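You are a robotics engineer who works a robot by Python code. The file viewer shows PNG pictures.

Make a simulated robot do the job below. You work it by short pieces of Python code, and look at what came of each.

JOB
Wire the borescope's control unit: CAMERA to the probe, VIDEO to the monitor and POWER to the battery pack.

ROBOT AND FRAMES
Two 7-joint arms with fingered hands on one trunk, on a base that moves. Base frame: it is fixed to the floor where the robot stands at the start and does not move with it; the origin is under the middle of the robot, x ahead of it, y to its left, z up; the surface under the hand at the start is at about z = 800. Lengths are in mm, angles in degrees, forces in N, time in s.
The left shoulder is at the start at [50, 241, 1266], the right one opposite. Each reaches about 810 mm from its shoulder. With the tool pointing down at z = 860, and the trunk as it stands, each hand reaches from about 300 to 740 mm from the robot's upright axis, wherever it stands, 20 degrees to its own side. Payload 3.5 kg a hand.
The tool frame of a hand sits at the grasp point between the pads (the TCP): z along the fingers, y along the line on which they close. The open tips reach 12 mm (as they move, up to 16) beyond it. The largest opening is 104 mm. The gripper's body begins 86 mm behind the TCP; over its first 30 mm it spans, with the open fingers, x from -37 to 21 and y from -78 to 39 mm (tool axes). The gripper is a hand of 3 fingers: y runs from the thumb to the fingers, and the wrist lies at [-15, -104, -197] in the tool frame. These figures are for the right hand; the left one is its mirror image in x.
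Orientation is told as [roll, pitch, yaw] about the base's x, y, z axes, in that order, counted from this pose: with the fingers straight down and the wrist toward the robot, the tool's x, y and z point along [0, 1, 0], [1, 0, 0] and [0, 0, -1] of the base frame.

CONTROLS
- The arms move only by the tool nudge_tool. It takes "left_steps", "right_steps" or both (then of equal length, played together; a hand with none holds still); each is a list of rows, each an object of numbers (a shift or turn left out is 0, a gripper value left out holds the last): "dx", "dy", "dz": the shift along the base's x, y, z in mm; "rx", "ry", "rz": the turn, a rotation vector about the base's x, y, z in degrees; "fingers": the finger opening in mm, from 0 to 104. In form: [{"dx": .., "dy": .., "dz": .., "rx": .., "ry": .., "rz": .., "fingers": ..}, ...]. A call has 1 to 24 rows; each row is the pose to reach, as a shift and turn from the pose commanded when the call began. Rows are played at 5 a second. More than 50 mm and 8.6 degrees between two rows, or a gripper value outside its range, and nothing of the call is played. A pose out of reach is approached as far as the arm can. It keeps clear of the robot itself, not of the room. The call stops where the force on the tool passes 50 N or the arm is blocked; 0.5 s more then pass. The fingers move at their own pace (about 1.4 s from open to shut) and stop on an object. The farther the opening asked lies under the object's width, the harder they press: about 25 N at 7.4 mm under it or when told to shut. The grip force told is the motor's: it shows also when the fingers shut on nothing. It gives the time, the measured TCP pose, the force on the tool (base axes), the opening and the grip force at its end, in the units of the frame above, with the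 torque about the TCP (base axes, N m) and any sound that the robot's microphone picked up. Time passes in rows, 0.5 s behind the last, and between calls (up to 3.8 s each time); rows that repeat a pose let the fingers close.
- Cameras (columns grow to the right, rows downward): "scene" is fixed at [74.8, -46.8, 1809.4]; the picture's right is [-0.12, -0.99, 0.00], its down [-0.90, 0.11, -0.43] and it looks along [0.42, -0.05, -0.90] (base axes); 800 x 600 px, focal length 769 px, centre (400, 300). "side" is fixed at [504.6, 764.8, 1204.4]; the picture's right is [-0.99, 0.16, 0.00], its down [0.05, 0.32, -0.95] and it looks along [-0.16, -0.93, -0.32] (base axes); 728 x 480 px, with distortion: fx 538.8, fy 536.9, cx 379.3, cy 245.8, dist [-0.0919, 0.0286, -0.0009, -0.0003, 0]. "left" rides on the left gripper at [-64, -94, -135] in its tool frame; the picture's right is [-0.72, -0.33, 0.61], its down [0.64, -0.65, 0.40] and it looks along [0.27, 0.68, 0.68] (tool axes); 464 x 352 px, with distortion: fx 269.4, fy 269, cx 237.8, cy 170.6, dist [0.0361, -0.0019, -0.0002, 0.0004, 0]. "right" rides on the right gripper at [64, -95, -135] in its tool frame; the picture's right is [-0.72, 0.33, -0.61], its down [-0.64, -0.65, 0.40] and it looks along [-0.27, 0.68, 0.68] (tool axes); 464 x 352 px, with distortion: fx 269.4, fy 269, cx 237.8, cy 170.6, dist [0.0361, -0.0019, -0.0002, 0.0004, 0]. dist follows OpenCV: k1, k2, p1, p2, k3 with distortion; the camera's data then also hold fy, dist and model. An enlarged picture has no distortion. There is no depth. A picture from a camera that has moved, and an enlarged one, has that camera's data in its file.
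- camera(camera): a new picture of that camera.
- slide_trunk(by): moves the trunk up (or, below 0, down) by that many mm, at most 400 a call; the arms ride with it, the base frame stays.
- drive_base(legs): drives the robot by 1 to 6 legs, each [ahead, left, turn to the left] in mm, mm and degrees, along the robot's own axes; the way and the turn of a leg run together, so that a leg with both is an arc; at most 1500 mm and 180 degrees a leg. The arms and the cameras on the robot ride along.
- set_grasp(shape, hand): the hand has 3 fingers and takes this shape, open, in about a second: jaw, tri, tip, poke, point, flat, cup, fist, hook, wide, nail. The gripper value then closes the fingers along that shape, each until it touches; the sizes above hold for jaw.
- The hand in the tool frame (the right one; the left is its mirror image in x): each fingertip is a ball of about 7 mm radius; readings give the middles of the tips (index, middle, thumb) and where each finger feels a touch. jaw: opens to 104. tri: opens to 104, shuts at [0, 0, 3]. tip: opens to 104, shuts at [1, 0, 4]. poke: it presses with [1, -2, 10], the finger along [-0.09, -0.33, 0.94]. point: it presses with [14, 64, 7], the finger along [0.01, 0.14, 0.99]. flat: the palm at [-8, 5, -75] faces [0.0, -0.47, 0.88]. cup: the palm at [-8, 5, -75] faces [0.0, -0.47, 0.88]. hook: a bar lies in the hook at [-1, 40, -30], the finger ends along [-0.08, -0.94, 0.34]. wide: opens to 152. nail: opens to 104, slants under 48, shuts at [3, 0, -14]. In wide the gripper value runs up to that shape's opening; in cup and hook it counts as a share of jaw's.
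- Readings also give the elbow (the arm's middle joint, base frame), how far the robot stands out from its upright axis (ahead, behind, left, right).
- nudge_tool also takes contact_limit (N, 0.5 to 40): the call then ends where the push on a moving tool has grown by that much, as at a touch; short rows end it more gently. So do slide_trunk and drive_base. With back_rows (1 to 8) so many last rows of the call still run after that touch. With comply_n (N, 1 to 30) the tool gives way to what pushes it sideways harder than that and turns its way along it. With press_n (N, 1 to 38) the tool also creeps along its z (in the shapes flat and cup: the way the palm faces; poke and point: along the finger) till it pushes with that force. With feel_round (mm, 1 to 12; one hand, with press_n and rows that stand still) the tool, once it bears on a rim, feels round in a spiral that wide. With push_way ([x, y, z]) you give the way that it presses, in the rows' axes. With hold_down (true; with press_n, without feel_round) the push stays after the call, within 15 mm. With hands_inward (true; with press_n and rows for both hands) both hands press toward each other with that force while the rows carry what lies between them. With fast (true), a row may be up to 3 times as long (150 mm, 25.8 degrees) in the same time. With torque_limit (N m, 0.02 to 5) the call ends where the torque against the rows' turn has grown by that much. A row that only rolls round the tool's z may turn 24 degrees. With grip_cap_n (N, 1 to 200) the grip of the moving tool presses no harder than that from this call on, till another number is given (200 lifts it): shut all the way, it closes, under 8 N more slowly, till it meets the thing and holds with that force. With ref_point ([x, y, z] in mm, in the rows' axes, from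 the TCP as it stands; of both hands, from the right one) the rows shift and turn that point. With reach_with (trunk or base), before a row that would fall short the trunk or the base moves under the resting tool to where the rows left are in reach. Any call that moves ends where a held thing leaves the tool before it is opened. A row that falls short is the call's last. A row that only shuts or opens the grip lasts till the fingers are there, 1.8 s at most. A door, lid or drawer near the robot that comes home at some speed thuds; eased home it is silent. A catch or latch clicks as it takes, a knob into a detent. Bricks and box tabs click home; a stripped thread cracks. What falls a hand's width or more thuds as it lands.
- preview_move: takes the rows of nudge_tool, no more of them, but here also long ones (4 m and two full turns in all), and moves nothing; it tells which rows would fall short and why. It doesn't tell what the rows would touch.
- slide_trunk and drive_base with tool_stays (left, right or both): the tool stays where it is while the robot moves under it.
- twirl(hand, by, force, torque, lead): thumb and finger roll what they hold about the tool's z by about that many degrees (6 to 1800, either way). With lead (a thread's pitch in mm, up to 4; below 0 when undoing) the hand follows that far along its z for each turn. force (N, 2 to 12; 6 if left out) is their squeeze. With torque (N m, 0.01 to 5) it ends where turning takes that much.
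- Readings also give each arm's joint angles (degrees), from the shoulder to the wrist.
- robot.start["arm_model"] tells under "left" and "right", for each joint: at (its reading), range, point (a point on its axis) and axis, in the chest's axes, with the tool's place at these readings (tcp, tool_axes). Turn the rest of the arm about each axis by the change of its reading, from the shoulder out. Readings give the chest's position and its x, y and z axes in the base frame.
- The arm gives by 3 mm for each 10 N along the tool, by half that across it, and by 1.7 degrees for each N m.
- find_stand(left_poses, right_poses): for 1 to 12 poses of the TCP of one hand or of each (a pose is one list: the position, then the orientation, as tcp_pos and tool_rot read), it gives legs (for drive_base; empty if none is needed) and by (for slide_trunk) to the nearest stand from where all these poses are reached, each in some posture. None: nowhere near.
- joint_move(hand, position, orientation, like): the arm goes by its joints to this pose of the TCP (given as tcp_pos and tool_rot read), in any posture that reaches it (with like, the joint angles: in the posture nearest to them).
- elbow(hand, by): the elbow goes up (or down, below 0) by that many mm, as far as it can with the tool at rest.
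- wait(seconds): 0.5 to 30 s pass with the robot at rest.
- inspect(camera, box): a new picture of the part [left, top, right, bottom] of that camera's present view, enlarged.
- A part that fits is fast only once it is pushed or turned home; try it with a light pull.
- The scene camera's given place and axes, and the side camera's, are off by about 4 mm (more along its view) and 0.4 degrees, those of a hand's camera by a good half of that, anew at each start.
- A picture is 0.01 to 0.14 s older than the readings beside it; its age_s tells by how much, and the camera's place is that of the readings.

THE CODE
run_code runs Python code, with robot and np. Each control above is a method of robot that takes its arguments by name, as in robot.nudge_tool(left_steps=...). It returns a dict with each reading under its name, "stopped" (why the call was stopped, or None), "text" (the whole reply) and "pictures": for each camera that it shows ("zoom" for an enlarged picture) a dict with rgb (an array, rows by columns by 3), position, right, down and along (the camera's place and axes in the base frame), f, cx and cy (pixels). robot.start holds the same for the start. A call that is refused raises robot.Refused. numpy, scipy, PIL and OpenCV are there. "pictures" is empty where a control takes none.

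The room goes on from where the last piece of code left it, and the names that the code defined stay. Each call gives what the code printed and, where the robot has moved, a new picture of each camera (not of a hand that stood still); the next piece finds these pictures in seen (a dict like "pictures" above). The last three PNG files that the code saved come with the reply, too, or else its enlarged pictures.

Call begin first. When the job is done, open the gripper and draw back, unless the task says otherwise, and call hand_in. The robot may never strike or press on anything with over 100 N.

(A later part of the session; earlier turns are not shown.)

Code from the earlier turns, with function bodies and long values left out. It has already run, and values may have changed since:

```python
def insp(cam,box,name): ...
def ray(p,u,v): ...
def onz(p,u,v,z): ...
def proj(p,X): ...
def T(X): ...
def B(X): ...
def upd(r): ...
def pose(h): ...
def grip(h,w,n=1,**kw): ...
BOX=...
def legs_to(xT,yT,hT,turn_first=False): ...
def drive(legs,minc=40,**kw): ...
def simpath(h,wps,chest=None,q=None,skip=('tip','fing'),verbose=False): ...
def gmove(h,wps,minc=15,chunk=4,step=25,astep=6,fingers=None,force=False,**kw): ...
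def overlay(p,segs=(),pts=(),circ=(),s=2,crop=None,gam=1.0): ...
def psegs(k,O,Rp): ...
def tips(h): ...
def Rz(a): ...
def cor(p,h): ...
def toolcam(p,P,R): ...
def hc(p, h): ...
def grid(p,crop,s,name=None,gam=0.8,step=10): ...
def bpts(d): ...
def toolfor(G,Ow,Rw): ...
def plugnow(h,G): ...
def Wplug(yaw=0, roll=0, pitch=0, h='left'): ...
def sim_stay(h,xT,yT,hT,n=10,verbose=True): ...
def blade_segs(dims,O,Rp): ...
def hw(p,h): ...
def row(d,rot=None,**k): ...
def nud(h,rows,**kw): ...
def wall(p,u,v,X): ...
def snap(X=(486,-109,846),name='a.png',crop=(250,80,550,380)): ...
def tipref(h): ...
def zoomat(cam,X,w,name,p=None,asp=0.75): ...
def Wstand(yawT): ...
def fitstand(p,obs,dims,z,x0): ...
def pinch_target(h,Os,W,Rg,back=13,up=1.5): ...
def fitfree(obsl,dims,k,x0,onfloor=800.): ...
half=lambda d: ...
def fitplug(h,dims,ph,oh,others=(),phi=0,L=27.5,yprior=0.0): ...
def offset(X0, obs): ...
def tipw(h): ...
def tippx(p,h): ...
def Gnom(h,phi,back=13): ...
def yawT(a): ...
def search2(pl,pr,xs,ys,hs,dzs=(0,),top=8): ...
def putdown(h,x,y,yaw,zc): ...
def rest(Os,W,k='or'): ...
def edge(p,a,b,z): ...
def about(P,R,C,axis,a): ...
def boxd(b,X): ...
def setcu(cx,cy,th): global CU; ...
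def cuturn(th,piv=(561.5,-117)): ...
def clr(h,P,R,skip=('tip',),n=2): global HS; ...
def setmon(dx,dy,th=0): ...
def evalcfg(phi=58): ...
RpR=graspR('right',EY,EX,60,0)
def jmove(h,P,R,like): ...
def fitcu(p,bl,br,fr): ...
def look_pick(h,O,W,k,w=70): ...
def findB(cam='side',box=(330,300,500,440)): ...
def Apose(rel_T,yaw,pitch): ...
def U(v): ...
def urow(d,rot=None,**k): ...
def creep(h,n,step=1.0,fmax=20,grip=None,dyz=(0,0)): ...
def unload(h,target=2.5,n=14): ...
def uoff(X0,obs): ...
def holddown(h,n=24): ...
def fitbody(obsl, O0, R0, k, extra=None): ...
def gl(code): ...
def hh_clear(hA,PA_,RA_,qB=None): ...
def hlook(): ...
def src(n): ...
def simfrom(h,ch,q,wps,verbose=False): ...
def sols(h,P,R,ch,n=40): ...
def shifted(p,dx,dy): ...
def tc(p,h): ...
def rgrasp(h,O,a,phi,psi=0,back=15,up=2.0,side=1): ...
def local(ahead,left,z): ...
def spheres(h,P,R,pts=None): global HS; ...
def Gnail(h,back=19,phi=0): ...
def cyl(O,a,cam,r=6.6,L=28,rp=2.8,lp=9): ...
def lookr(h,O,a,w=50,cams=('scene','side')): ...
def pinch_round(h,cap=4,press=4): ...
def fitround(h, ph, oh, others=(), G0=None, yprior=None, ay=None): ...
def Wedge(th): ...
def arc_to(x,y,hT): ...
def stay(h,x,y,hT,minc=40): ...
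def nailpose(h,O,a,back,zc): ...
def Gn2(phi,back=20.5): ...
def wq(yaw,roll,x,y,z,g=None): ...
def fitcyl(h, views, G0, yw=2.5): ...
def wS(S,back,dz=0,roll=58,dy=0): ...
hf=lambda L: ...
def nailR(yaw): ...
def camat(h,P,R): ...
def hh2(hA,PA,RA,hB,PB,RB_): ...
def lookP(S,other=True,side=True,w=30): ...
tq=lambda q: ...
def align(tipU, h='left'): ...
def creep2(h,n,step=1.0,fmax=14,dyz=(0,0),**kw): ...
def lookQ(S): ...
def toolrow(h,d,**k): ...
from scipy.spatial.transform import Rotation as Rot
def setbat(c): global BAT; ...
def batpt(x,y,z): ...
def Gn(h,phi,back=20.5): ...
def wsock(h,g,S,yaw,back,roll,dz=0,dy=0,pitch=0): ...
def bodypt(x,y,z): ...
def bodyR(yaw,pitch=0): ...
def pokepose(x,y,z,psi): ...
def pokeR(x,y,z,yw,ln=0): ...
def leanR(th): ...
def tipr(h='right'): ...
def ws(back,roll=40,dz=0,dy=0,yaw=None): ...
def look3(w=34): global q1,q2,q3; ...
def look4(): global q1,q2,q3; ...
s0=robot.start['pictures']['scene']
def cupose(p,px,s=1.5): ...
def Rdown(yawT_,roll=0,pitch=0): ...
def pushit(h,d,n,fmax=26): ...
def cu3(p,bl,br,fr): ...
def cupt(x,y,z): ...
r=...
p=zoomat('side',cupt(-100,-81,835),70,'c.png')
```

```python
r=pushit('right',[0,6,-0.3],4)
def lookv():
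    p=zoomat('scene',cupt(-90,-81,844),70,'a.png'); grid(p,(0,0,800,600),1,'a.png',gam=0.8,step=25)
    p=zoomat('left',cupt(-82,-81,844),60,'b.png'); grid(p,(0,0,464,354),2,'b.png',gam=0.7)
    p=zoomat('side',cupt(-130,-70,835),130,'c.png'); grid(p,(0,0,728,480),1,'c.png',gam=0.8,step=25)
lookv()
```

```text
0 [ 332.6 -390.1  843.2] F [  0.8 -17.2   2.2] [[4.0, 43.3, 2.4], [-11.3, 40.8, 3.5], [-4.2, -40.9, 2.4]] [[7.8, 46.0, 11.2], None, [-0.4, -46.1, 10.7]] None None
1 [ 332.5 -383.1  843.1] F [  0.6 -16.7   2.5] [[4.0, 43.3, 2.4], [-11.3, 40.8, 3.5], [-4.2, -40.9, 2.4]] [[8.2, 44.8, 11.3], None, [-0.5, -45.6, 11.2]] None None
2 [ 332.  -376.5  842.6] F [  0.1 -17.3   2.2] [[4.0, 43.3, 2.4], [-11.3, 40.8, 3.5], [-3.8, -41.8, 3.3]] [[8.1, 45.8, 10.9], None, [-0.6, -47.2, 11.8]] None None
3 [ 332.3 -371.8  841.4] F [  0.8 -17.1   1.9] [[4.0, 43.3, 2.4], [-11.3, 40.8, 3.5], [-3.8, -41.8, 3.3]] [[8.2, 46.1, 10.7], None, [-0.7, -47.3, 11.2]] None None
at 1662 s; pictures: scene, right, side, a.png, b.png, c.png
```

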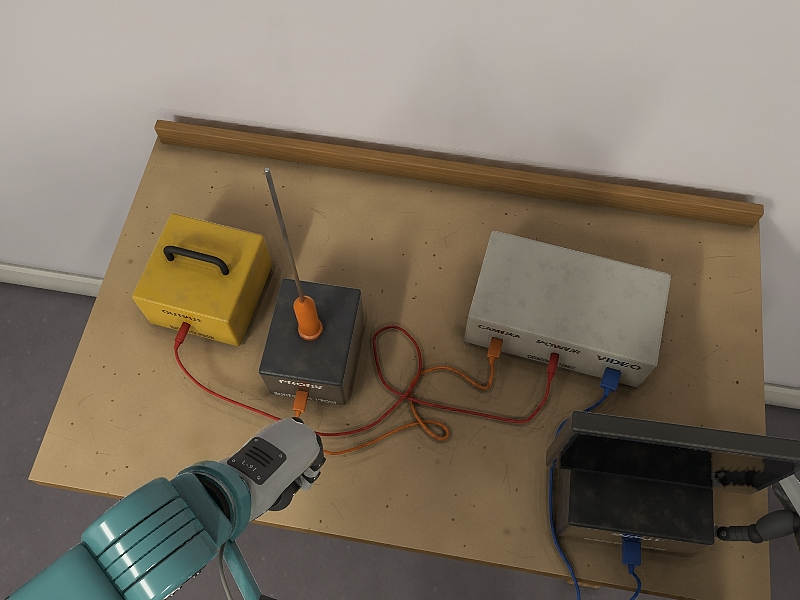

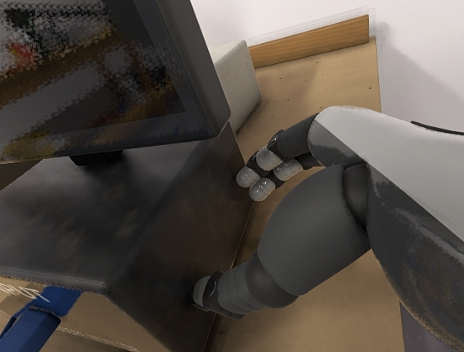

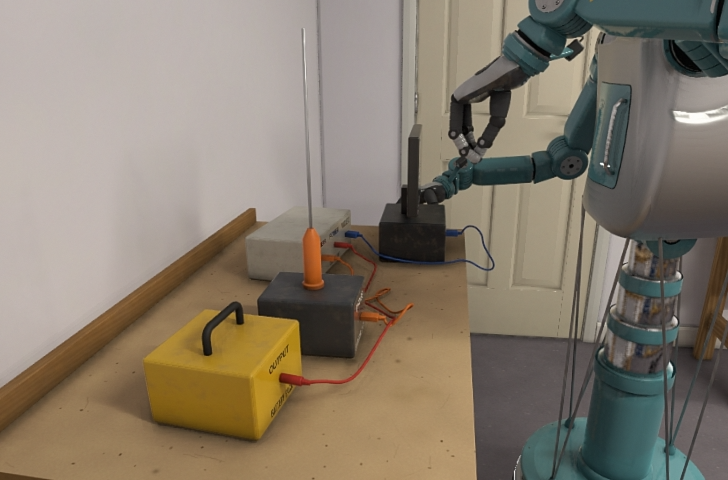

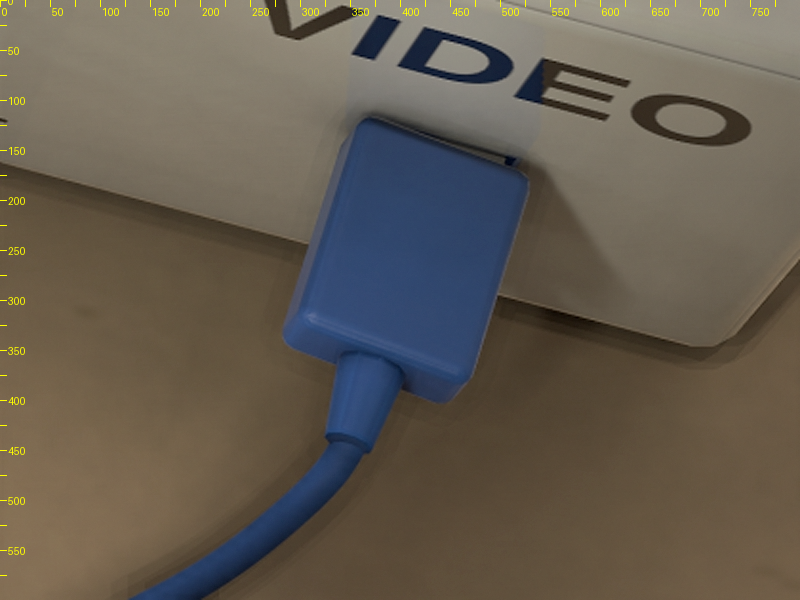

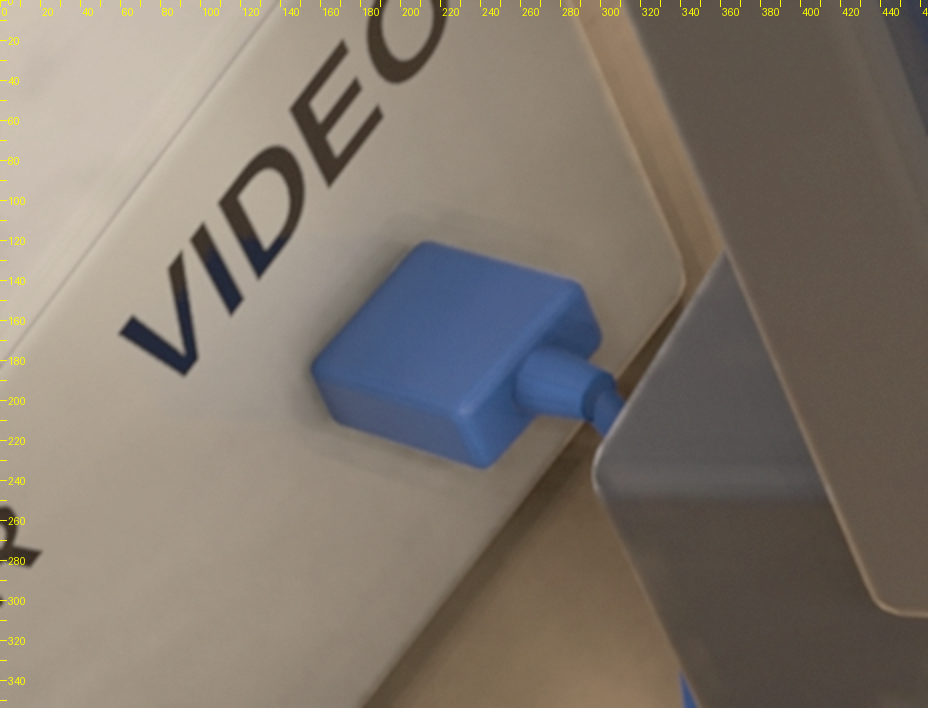

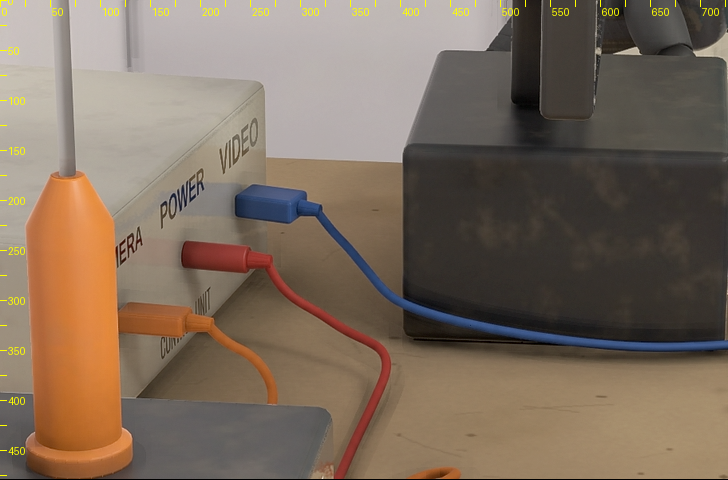

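```python
r=pushit('right',[0,6,0],4)
lookv()
```

```text
0 [ 333.3 -365.6  841.9] F [  0.2 -17.9   2.7] [[3.9, 43.2, 3.9], [-11.3, 40.8, 3.5], [-3.8, -41.8, 3.3]] [[7.7, 45.8, 11.0], None, [-0.9, -47.4, 10.8]] None None
1 [ 333.  -359.8  842.9] F [  0.4 -16.9   2.3] [[3.9, 43.2, 3.9], [-11.3, 40.8, 3.5], [-3.9, -41.5, 3.3]] [[8.3, 47.3, 11.2], None, [-1.1, -46.2, 10.8]] None None
2 [ 332.1 -354.   842.5] F [ -0.2 -17.2   2.5] [[3.9, 43.2, 3.9], [-11.3, 40.8, 3.5], [-3.9, -41.5, 3.3]] [[8.2, 47.2, 11.3], None, [-1.2, -47.8, 11.2]] None None
3 [ 333. -349.  841.] F [  0.5 -18.4   2.1] [[3.9, 43.4, 3.5], [-11.3, 40.8, 3.5], [-3.9, -41.5, 3.3]] [[7.9, 47.6, 10.9], None, [-0.5, -46.8, 11.0]] None None
at 1666 s; pictures: scene, right, side, a.png, b.png, c.png
```

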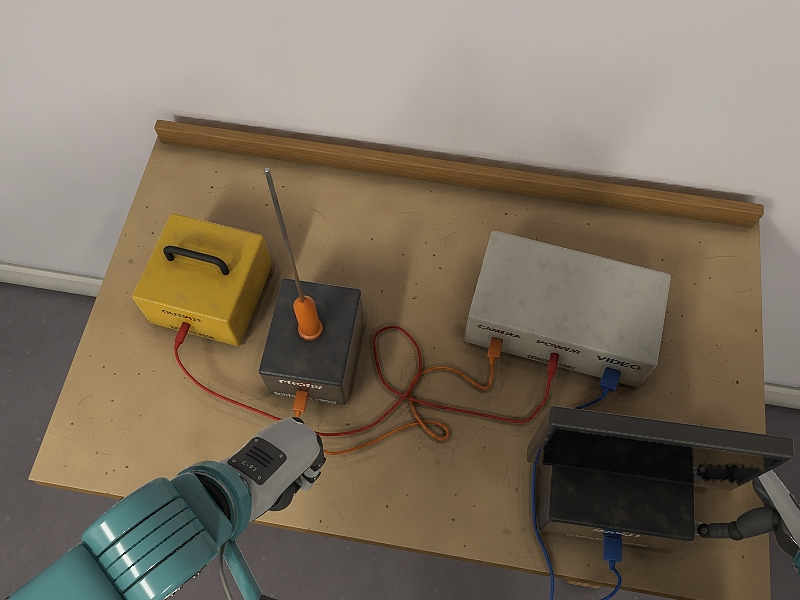

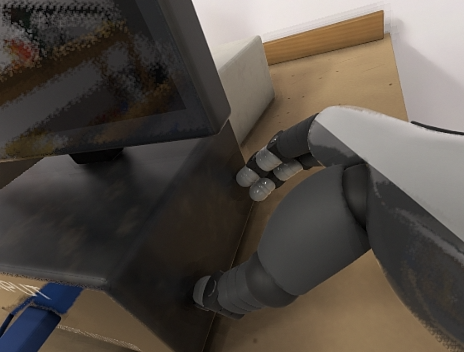

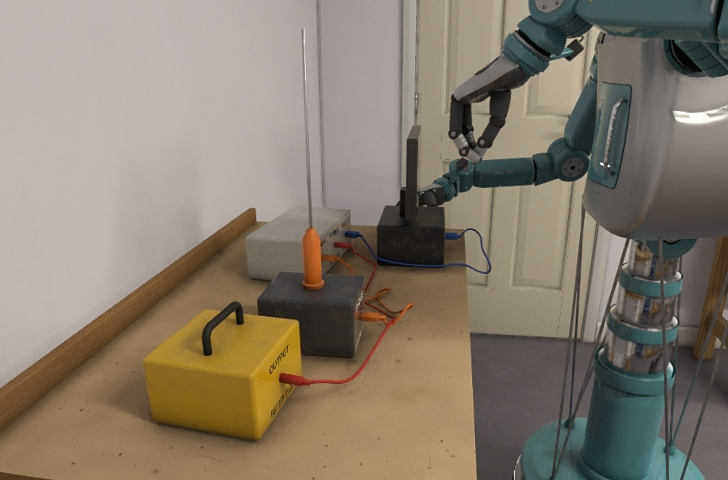

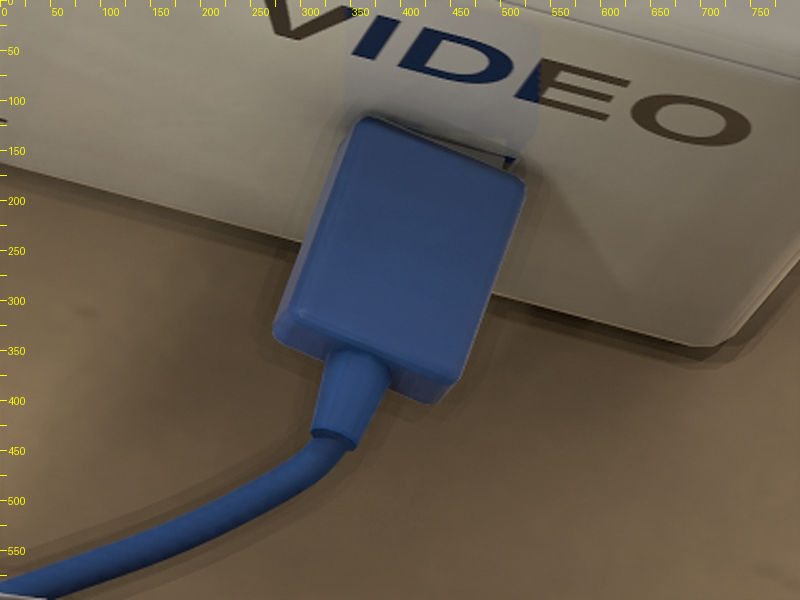

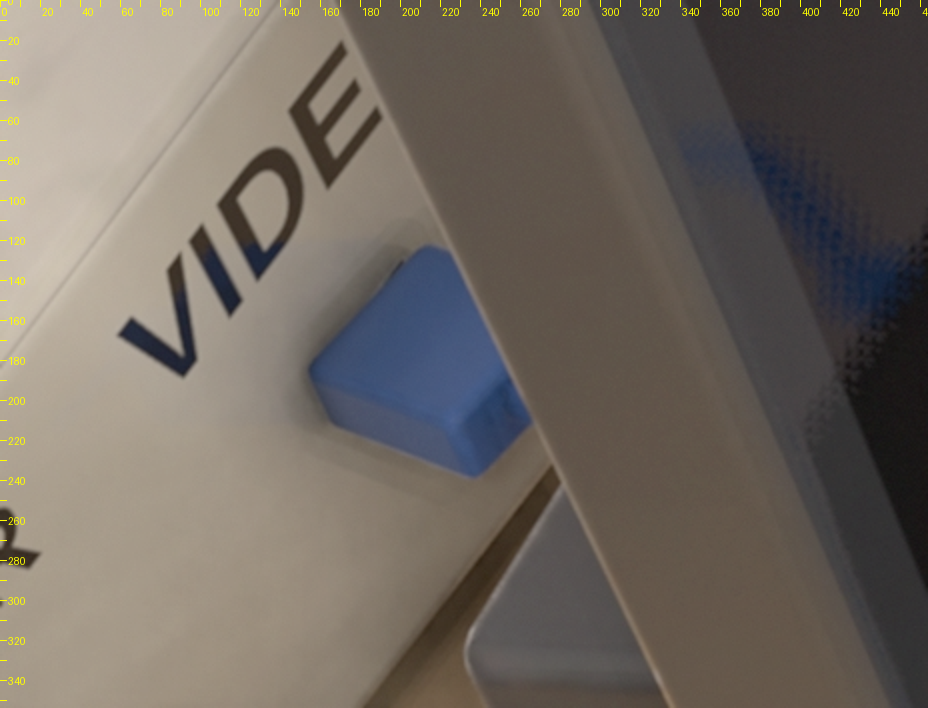

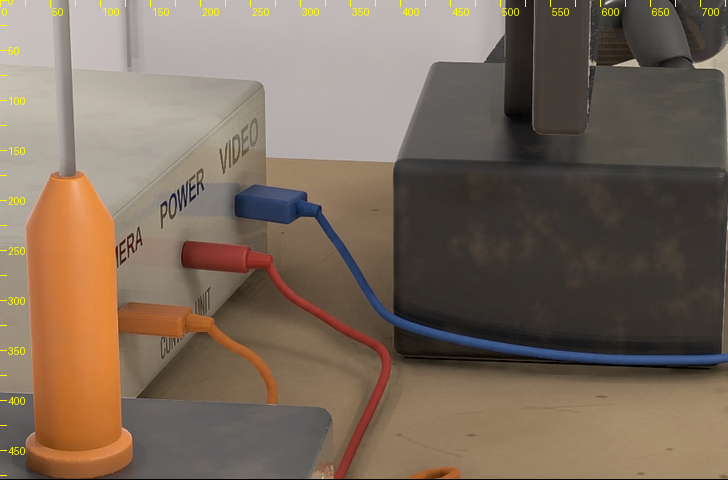

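```python
r=nud('right',[row([0,-y,0]) for y in (3,6,10,16,24,34,45,45)])
lookv()
p=robot.camera(camera='scene')['pictures']['scene']
a=grid(p,(490,380,800,600),3,'b.png',step=10,gam=0.7)
grid(s0,(490,380,800,600),3,'c.png',step=10,gam=0.7)
```

```text
t=1668 stopped=None
 right T=[ 330.1 -382.   841. ] rpy=[ 60.1   0.  -16.8] F(T)=[-0.1  0.4  0.5] M=[np.float64(-0.02), np.float64(0.01), np.float64(0.01)] w=70.1 g=0.0 q=[ 15  21  -8  77  85 -48  -4]
at 1668 s; pictures: scene, right, side, a.png, b.png, c.png
```

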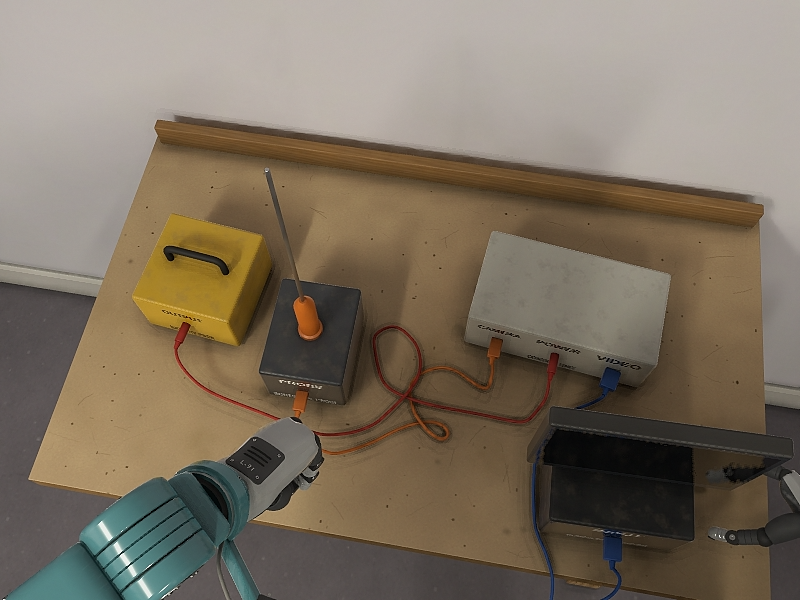

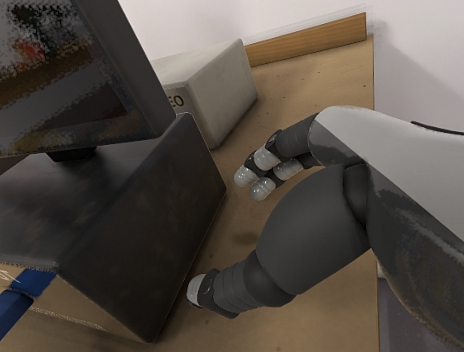

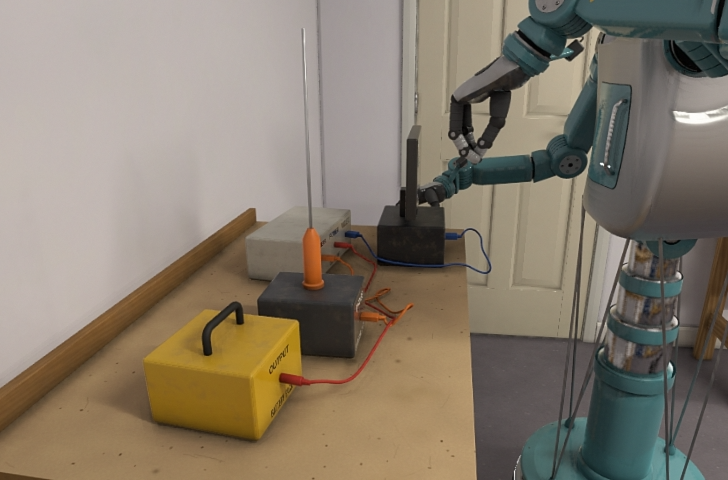

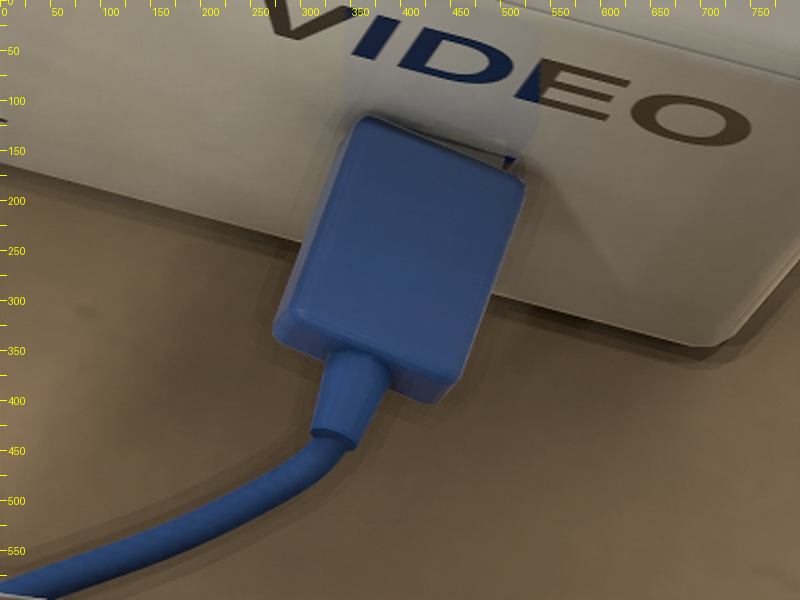

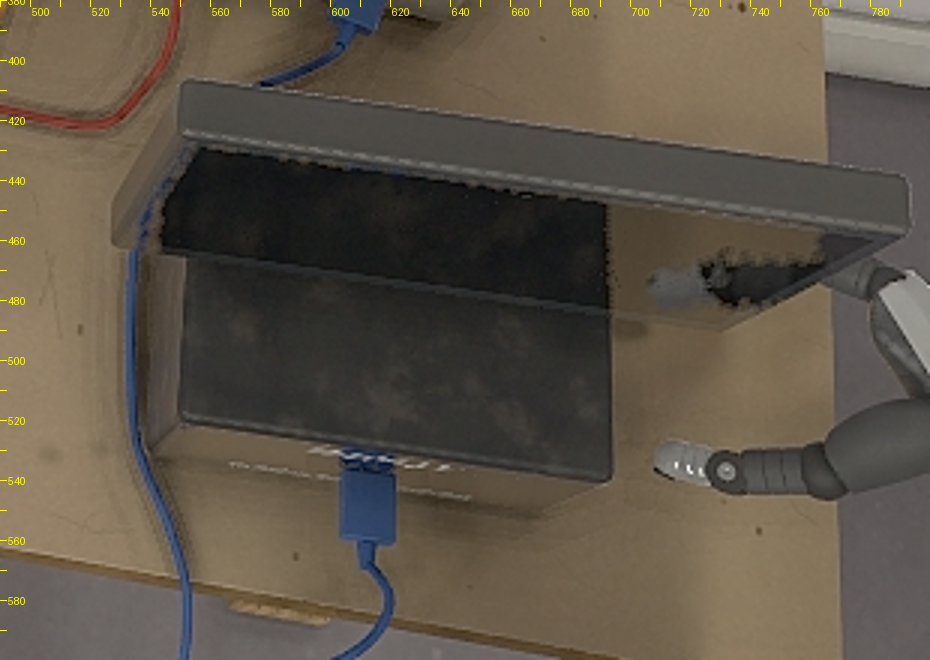

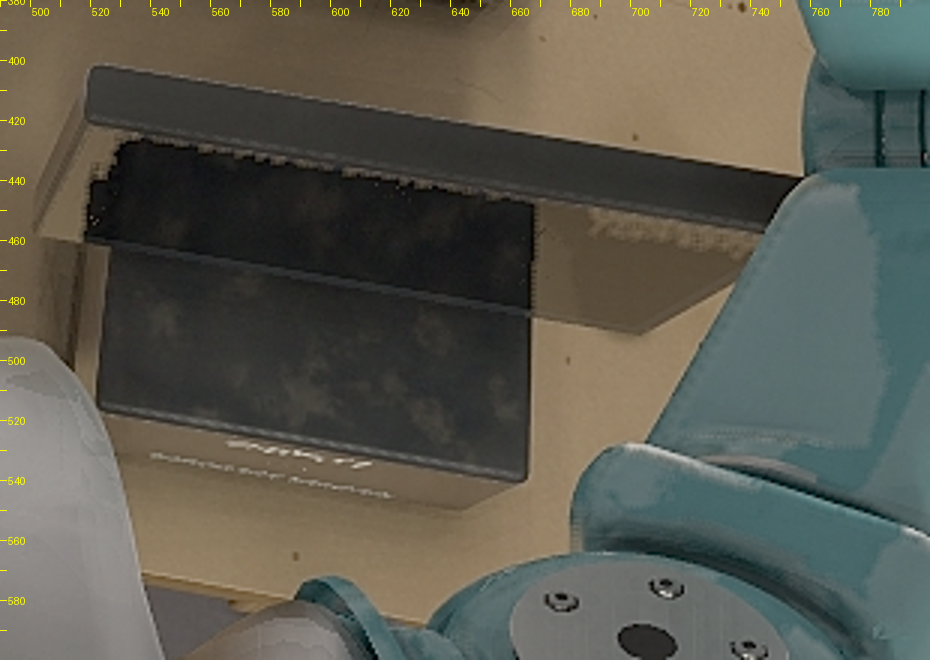

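```python
def mon2(p,fl,fr):
    A,Bq=[T(onz(p,u,v,889)) for u,v in (fl,fr)]; d=A-Bq; th=np.degrees(np.arctan2(-d[0],d[1])); c=(A+Bq)/2+Rz(th)@np.array([70,0,0]); return c[:2],round(float(th),1),np.linalg.norm(d)
m0=mon2(s0,(522.3,516),(666,540)); m1=mon2(p,(549.7,519.5),(694,540.5)); print(m0,m1,np.linalg.norm(m0[0]-m1[0]))
setmon(m1[0][0]-m0[0][0],m1[0][1]-m0[0][1],m1[1]-m0[1]); print(BOX['mon'])
for u,v in ((534,465),(533.5,490),(535,525),(544,545),(551,570),(552,598)): print((u,v),T(onz(p,u,v,803)))
ps=zoomat('side',B([280,-200,820]),190,'a.png'); grid(ps,(0,0,728,480),1,'a.png',gam=0.8,step=25)
pl=robot.camera(camera='left')['pictures']['left']; grid(pl,(0,0,464,352),2,'b.png',gam=0.7)
```

```text
(array([ 331.1, -221.8]), 0.1, np.float64(166.0530909777516)) (array([ 334.1, -252.2]), 1.3, np.float64(166.04612504691565)) 30.55360336395892
(-70, 70, -85, 85, 799, 889, np.float64(333.9914668917059), np.float64(-251.40680523103256), 1.2)
(534, 465) [ 345.2 -158.5  803. ]
(533.5, 490) [ 312.6 -160.8  803. ]
(535, 525) [ 268.9 -166.7  803. ]
(544, 545) [ 246.4 -180.1  803. ]
(551, 570) [ 218.  -191.2  803. ]
(552, 598) [ 185.7 -195.1  803. ]
at 1668 s; pictures: a.png, b.png
```

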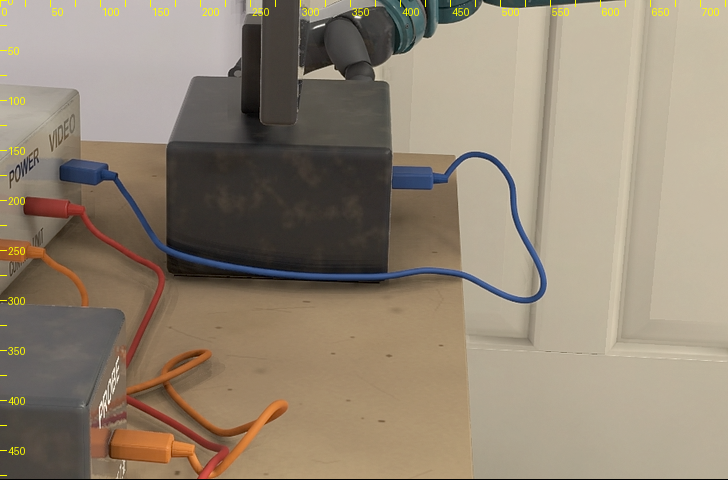

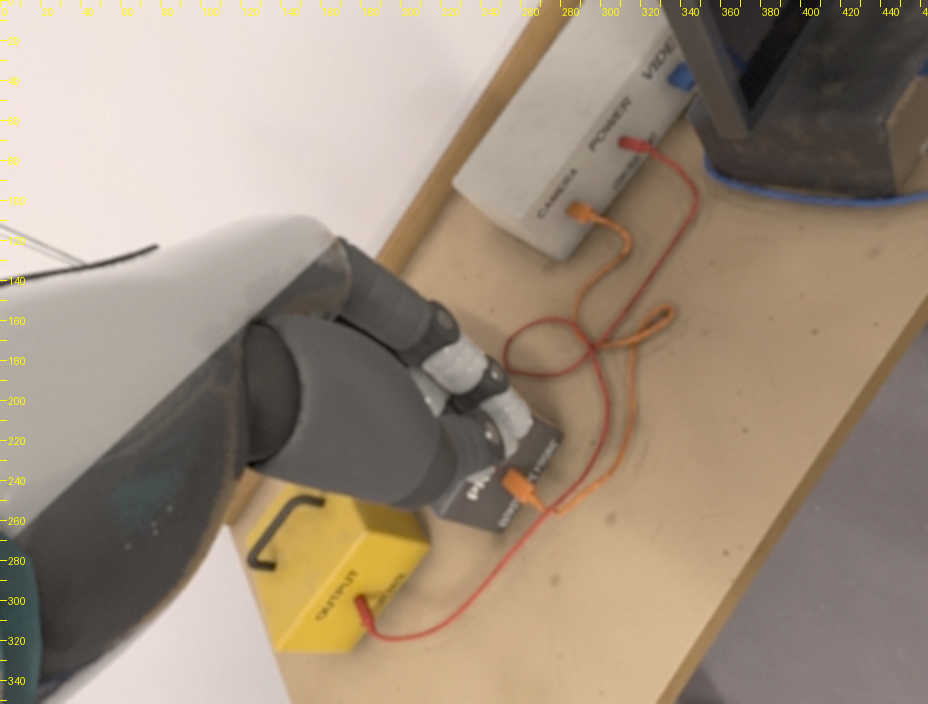

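```python
r=gmove('right',[(B([332,-480,850]),RpR),(B([332,-540,900]),RpR)])
# locate the cord beyond the table edge
o,d=ray(p,552,598)
for z in (803,798,793,788):
    X=o+d*(z-o[2])/d[2]; print(z,T(X),proj(ps,X))
BOX.pop('blloop',None); BOX['blin']=(224,264,-263,-243,838,850)
r=upd(robot.set_grasp(shape='jaw',hand='left')); r=grip('left',30,1,grip_cap_n=6)
RLc=Rdown(-78)
w=[(B([200,0,1020]),Rdown(-50)),(B([185,-190,900]),RLc),(B([188,-195,797]),RLc),(B([215,-170,830]),RLc),(B([250,-135,830]),RLc)]
print(simpath('left',w,verbose=True))
```

```text
sim (('hand/table', 71), ('tip/table', 26), np.float64(0.4), array([ 19,  35,   2,  69,  98, -64, -10]))
t=1670 stopped=None
 right T=[ 330.7 -540.5  899.8] rpy=[ 60.1   0.  -16.4] F(T)=[0.5 0.3 0.2] M=[np.float64(0.0), np.float64(0.0), np.float64(0.04)] w=70.1 g=0.1 q=[ 20  35   3  68  98 -65 -10]
 clear [('tip/table', 114), ('fing/table', 121), ('tip/screen', 144)] elbow [ -34.  -637.3 1021.8]
803 [ 185.7 -195.1  803. ] [509.1 273.4]
798 [ 186.2 -195.9  798. ] [507.7 280.3]
793 [ 186.7 -196.8  793. ] [506.4 287.1]
788 [ 187.2 -197.7  788. ] [505.1 293.9]
[ 215.3   86.6 1070.6] [ 45  88 -35 133  79 -59  21] 0 ('hand/rod', 219) ('fing/rod', 195) [ -90.9  319.7 1246.4]
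[ 212.3   69.3 1060.5] [ 44  85 -36 133  79 -59  18] 0 ('hand/screen', 217) ('fing/screen', 181) [ -81.4  317.9 1233.9]
[ 209.2   52.  1050.3] [ 44  82 -37 134  78 -60  15] 0 ('hand/screen', 201) ('fing/screen', 165) [ -71.2  314.9 1220.4]
[ 206.1   34.6 1040.2] [ 44  78 -38 134  77 -61  12] 0 ('hand/screen', 186) ('fing/screen', 151) [ -60.4  310.7 1206.1]
[ 203.1   17.3 1030.1] [ 44  75 -40 134  76 -62   8] 0 ('hand/screen', 171) ('fing/screen', 140) [ -49.2  305.2 1191.5]
[ 200.   -0. 1020.] [ 44  71 -41 134  76 -63   5] 0 ('hand/screen', 158) ('fing/screen', 129) [ -37.9  298.4 1177.1]
[ 198.5  -19.  1008. ] [ 44  67 -43 133  73 -64   5] 0 ('hand/screen', 143) ('fing/screen', 115) [ -25.5  289.1 1160.8]
[197. -38. 996.] [ 44  63 -45 133  70 -65   4] 0 ('hand/screen', 131) ('fing/screen', 103) [ -13.7  278.5 1145.4]
[195.5 -57.  984. ] [ 44  59 -48 132  68 -66   3] 0 ('hand/screen', 120) ('fing/screen', 94) [  -2.6  266.7 1130.8]
[194. -76. 972.] [ 44  55 -50 130  65 -66   2] 0 ('hand/screen', 113) ('fing/screen', 89) [   7.6  253.9 1117.3]
[192.5 -95.  960. ] [ 44  51 -52 129  64 -66   0] 0 ('hand/screen', 108) ('fing/screen', 87) [  17.1  240.4 1104.8]
[ 191. -114.  948.] [ 45  48 -55 127  62 -67  -2] 0 ('hand/screen', 106) ('fing/mon', 81) [  25.9  226.1 1093.4]
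[ 189.5 -133.   936. ] [ 45  44 -57 125  60 -67  -4] 0 ('hand/screen', 104) ('fing/mon', 68) [  33.9  211.2 1083. ]
[ 188. -152.  924.] [ 45  40 -59 122  59 -66  -6] 0 ('hand/screen', 96) ('fing/mon', 60) [  41.3  195.8 1073.7]
[ 186.5 -171.   912. ] [ 45  37 -61 119  58 -66  -8] 0 ('hand/screen', 92) ('fing/mon', 56) [  48.1  179.9 1065.4]
[ 185. -190.  900.] [ 45  33 -63 116  58 -65 -11] 0 ('hand/screen', 89) ('fing/mon', 54) [  54.4  163.5 1058.1]
[ 185.6 -191.   879.4] [ 44  33 -64 113  57 -63 -13] 0 ('hand/screen', 89) ('fing/blin', 43) [  48.9  161.2 1051.6]
[ 186.2 -192.   858.8] [ 42  32 -65 110  55 -60 -15] 0 ('hand/mon', 76) ('fing/blin', 30) [  44.   158.2 1045.4]
[ 186.8 -193.   838.2] [ 41  32 -66 107  55 -58 -17] 0 ('hand/mon', 64) ('fing/blin', 20) [  39.5  154.6 1039.4]
[ 187.4 -194.   817.6] [ 39  31 -67 104  54 -55 -19] 0 ('hand/mon', 55) ('fing/blin', 11) [  35.5  150.1 1033.7]
[ 188. -195.  797.] [ 38  30 -68 100  54 -52 -21] 0 ('hand/mon', 44) ('fing/table', 2) [  32.1  145.  1028.2]
[ 201.5 -182.5  813.5] [ 40  31 -66 101  58 -54 -22] 0 ('hand/mon', 40) ('tip/table', 5) [  38.5  153.7 1038.1]
[ 215. -170.  830.] [ 42  33 -65 101  61 -55 -24] 0 ('hand/mon', 35) ('fing/mon', 15) [  44.5  161.6 1048.1]
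[ 232.5 -152.5  830. ] [ 44  34 -64  98  66 -55 -29] 0 ('hand/mon', 25) ('fing/mon', -3) [  47.5  167.2 1054.7]
[ 250. -135.  830.] [ 45  35 -63  95  70 -55 -34] 0 ('hand/mon', 26) ('fing/mon', -11) [  50.8  171.1 1060.6]
(('hand/mon', 25), ('fing/mon', -11), np.float64(0.0), array([ 45,  35, -63,  95,  70, -55, -34]))
at 1673 s; pictures: scene, right, left, side
```

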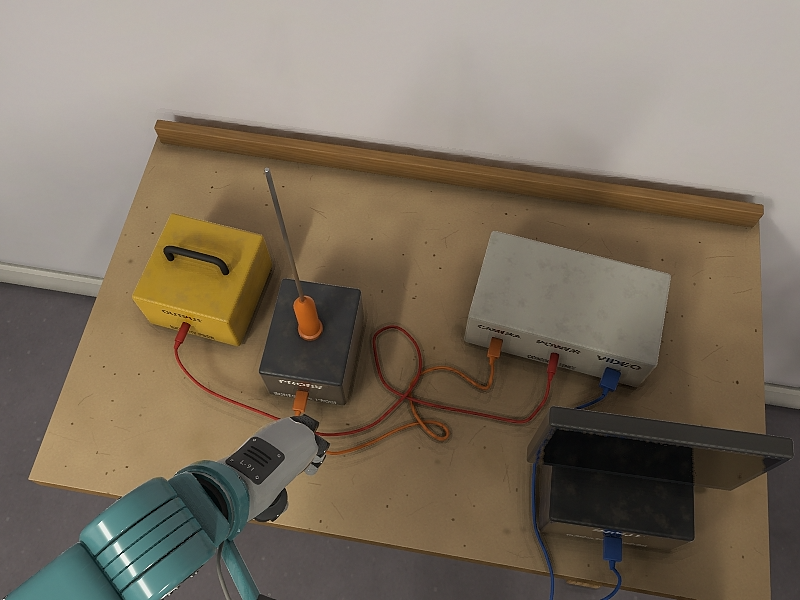

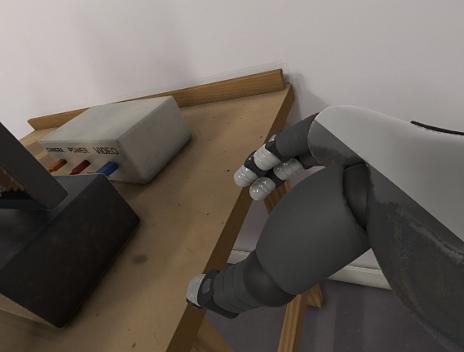

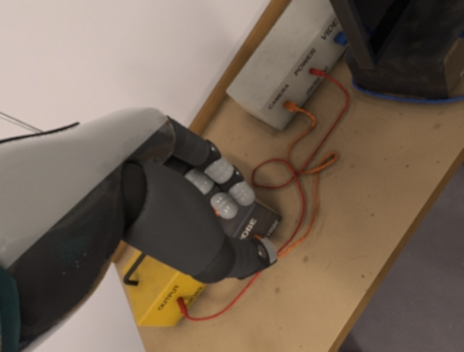

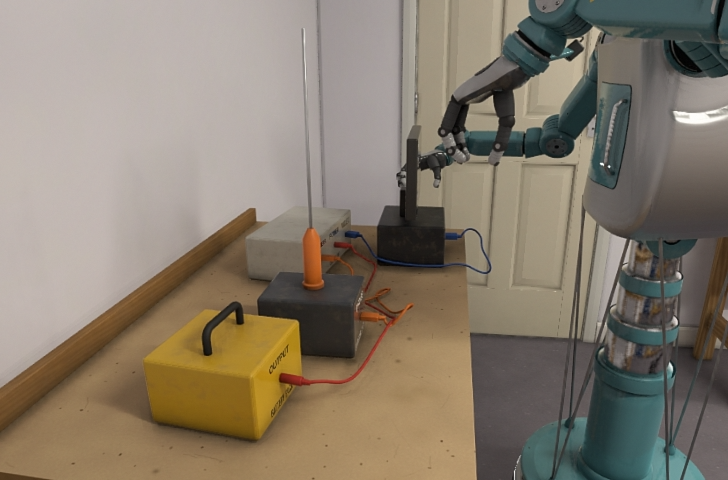

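```python
RLc=Rdown(-90)
w=[(B([200,0,1020]),Rdown(-50)),(B([180,-190,900]),RLc),(B([180,-197,840]),RLc)]
print(simpath('left',w+[(B([180,-198,783]),RLc),(B([182,-185,825]),RLc),(B([228,-135,830]),RLc)]))
r=gmove('left',w)
pl=robot.camera(camera='left')['pictures']['left']
im=overlay(pl,pts=[B([187,-198,786]),B([218,-191,803]),B([246,-180,803]),B([180,-198,783])],s=2,gam=0.7); im.save('a.png')
ps=zoomat('side',B([200,-200,820]),130,'b.png'); im=overlay(ps,pts=[B([187,-198,786]),B([218,-191,803]),B([246,-180,803]),B([180,-198,783])],circ=tips('left'),s=1,gam=0.8); im.save('b.png')
```

```text
(('hand/mon', 34), ('fing/mon', 8), np.float64(0.0), array([ 45,  35, -63,  94,  77, -59, -47]))
sim (('hand/mon', 67), ('fing/blin', 28), np.float64(0.0), array([ 43,  30, -66, 104,  64, -60, -31]))
t=1680 stopped=None
 left T=[ 180.1 -197.1  840.7] rpy=[  -0.2    0.3 -106.7] F(T)=[-0.3  0.3  0.6] M=[np.float64(0.02), np.float64(-0.02), np.float64(-0.03)] w=29.6 g=0.1 q=[ 43  30 -66 104  64 -61 -32]
 clear [('fing/blin', 27), ('tip/table', 38), ('tip/blin', 41)] elbow [  51.9  146.1 1043.4]
at 1680 s; pictures: scene, left, side, a.png, b.png
```

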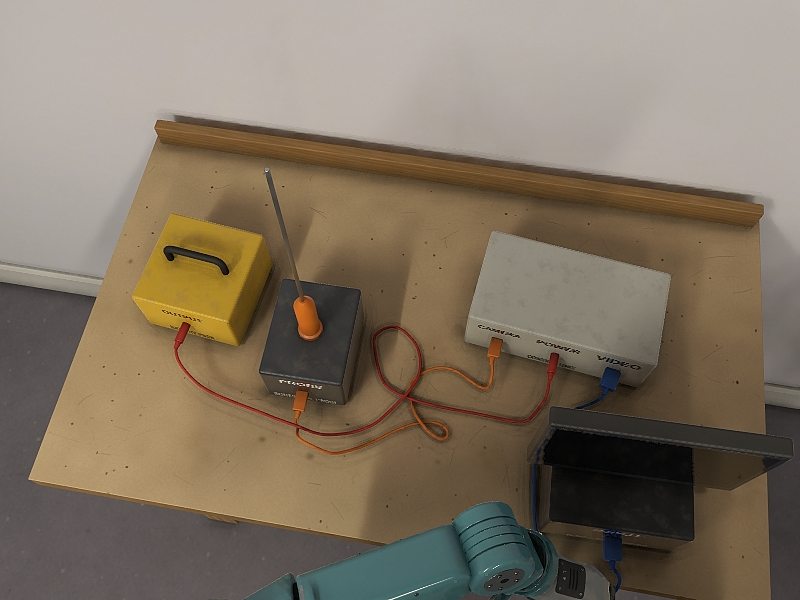

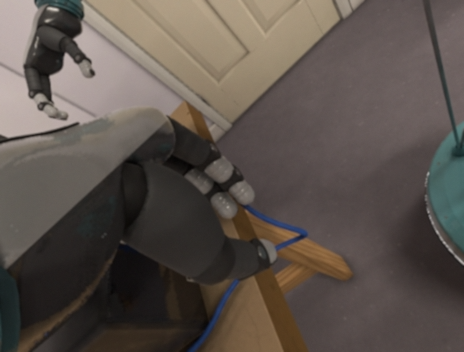

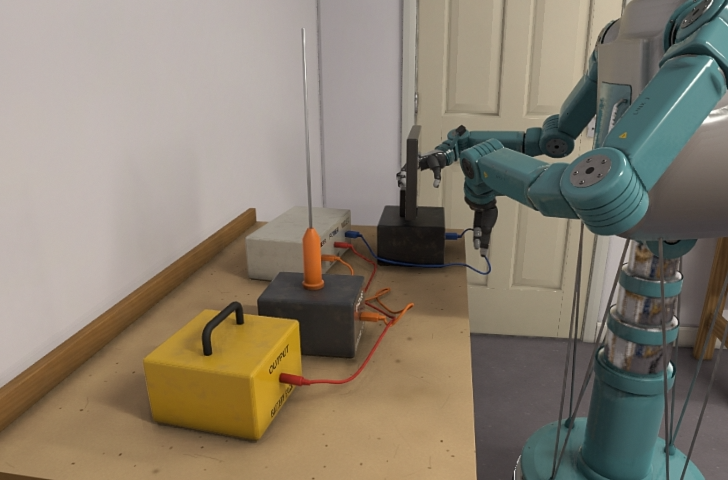

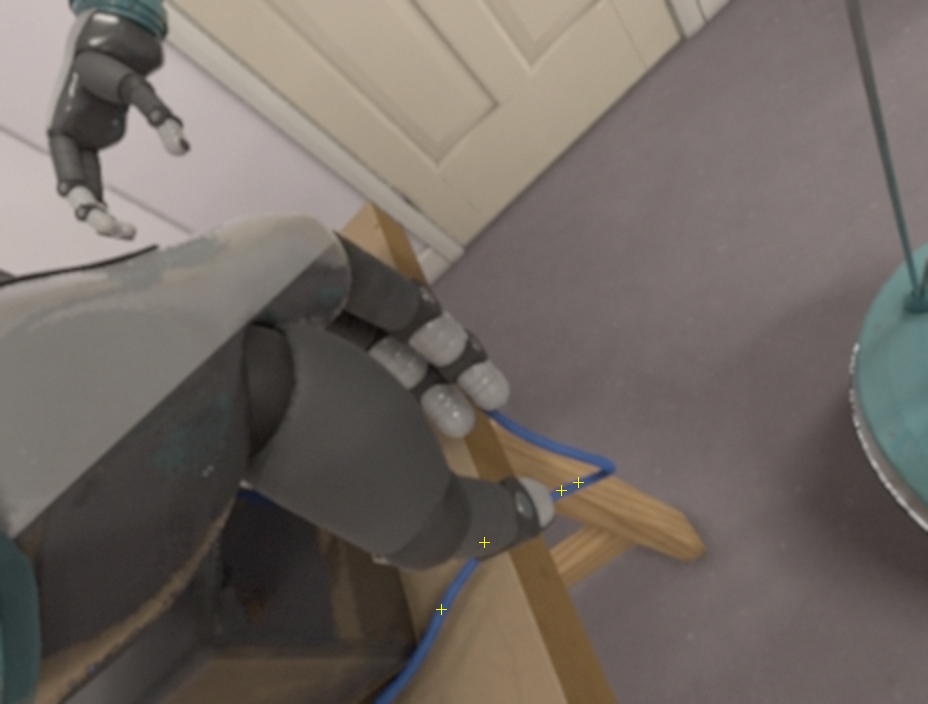

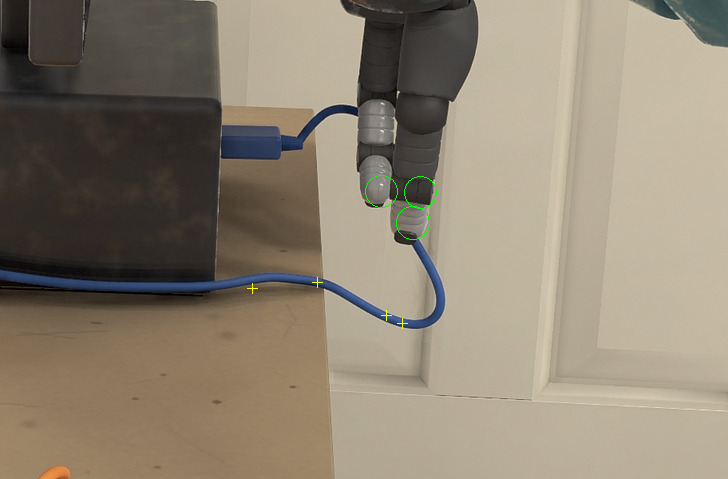

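```python
r=grip('left',20,1)
r=gmove('left',[(B([184,-197,815]),RLc),(B([184,-197,787]),RLc)],contact_limit=2.5,fingers=20)
pl=robot.camera(camera='left')['pictures']['left']
pl=insp('left',[175,150,325,264],'a.png'); grid(pl,(0,0,464,352),2,'a.png',gam=0.7)
ps=zoomat('side',B([200,-200,820]),130,'b.png'); im=overlay(ps,circ=tips('left'),s=1,gam=0.8); im.save('b.png')
```

```text
sim (('hand/mon', 33), ('fing/table', 10), np.float64(0.4), array([ 39,  27, -68,  94,  64, -55, -39]))
t=1684 stopped=None
 left T=[ 183.6 -196.9  786.8] rpy=[   0.1   -0.2 -106.7] F(T)=[-0.7 -0.7  1.1] M=[np.float64(-0.03), np.float64(0.01), np.float64(0.01)] w=19.7 g=0.1 q=[ 39  27 -68  94  64 -54 -40]
 clear [('fing/table', 9), ('tip/table', 13), ('fing/blin', 17)] elbow [  37.4  133.3 1026.9]
at 1684 s; pictures: scene, left, side, a.png, b.png
```

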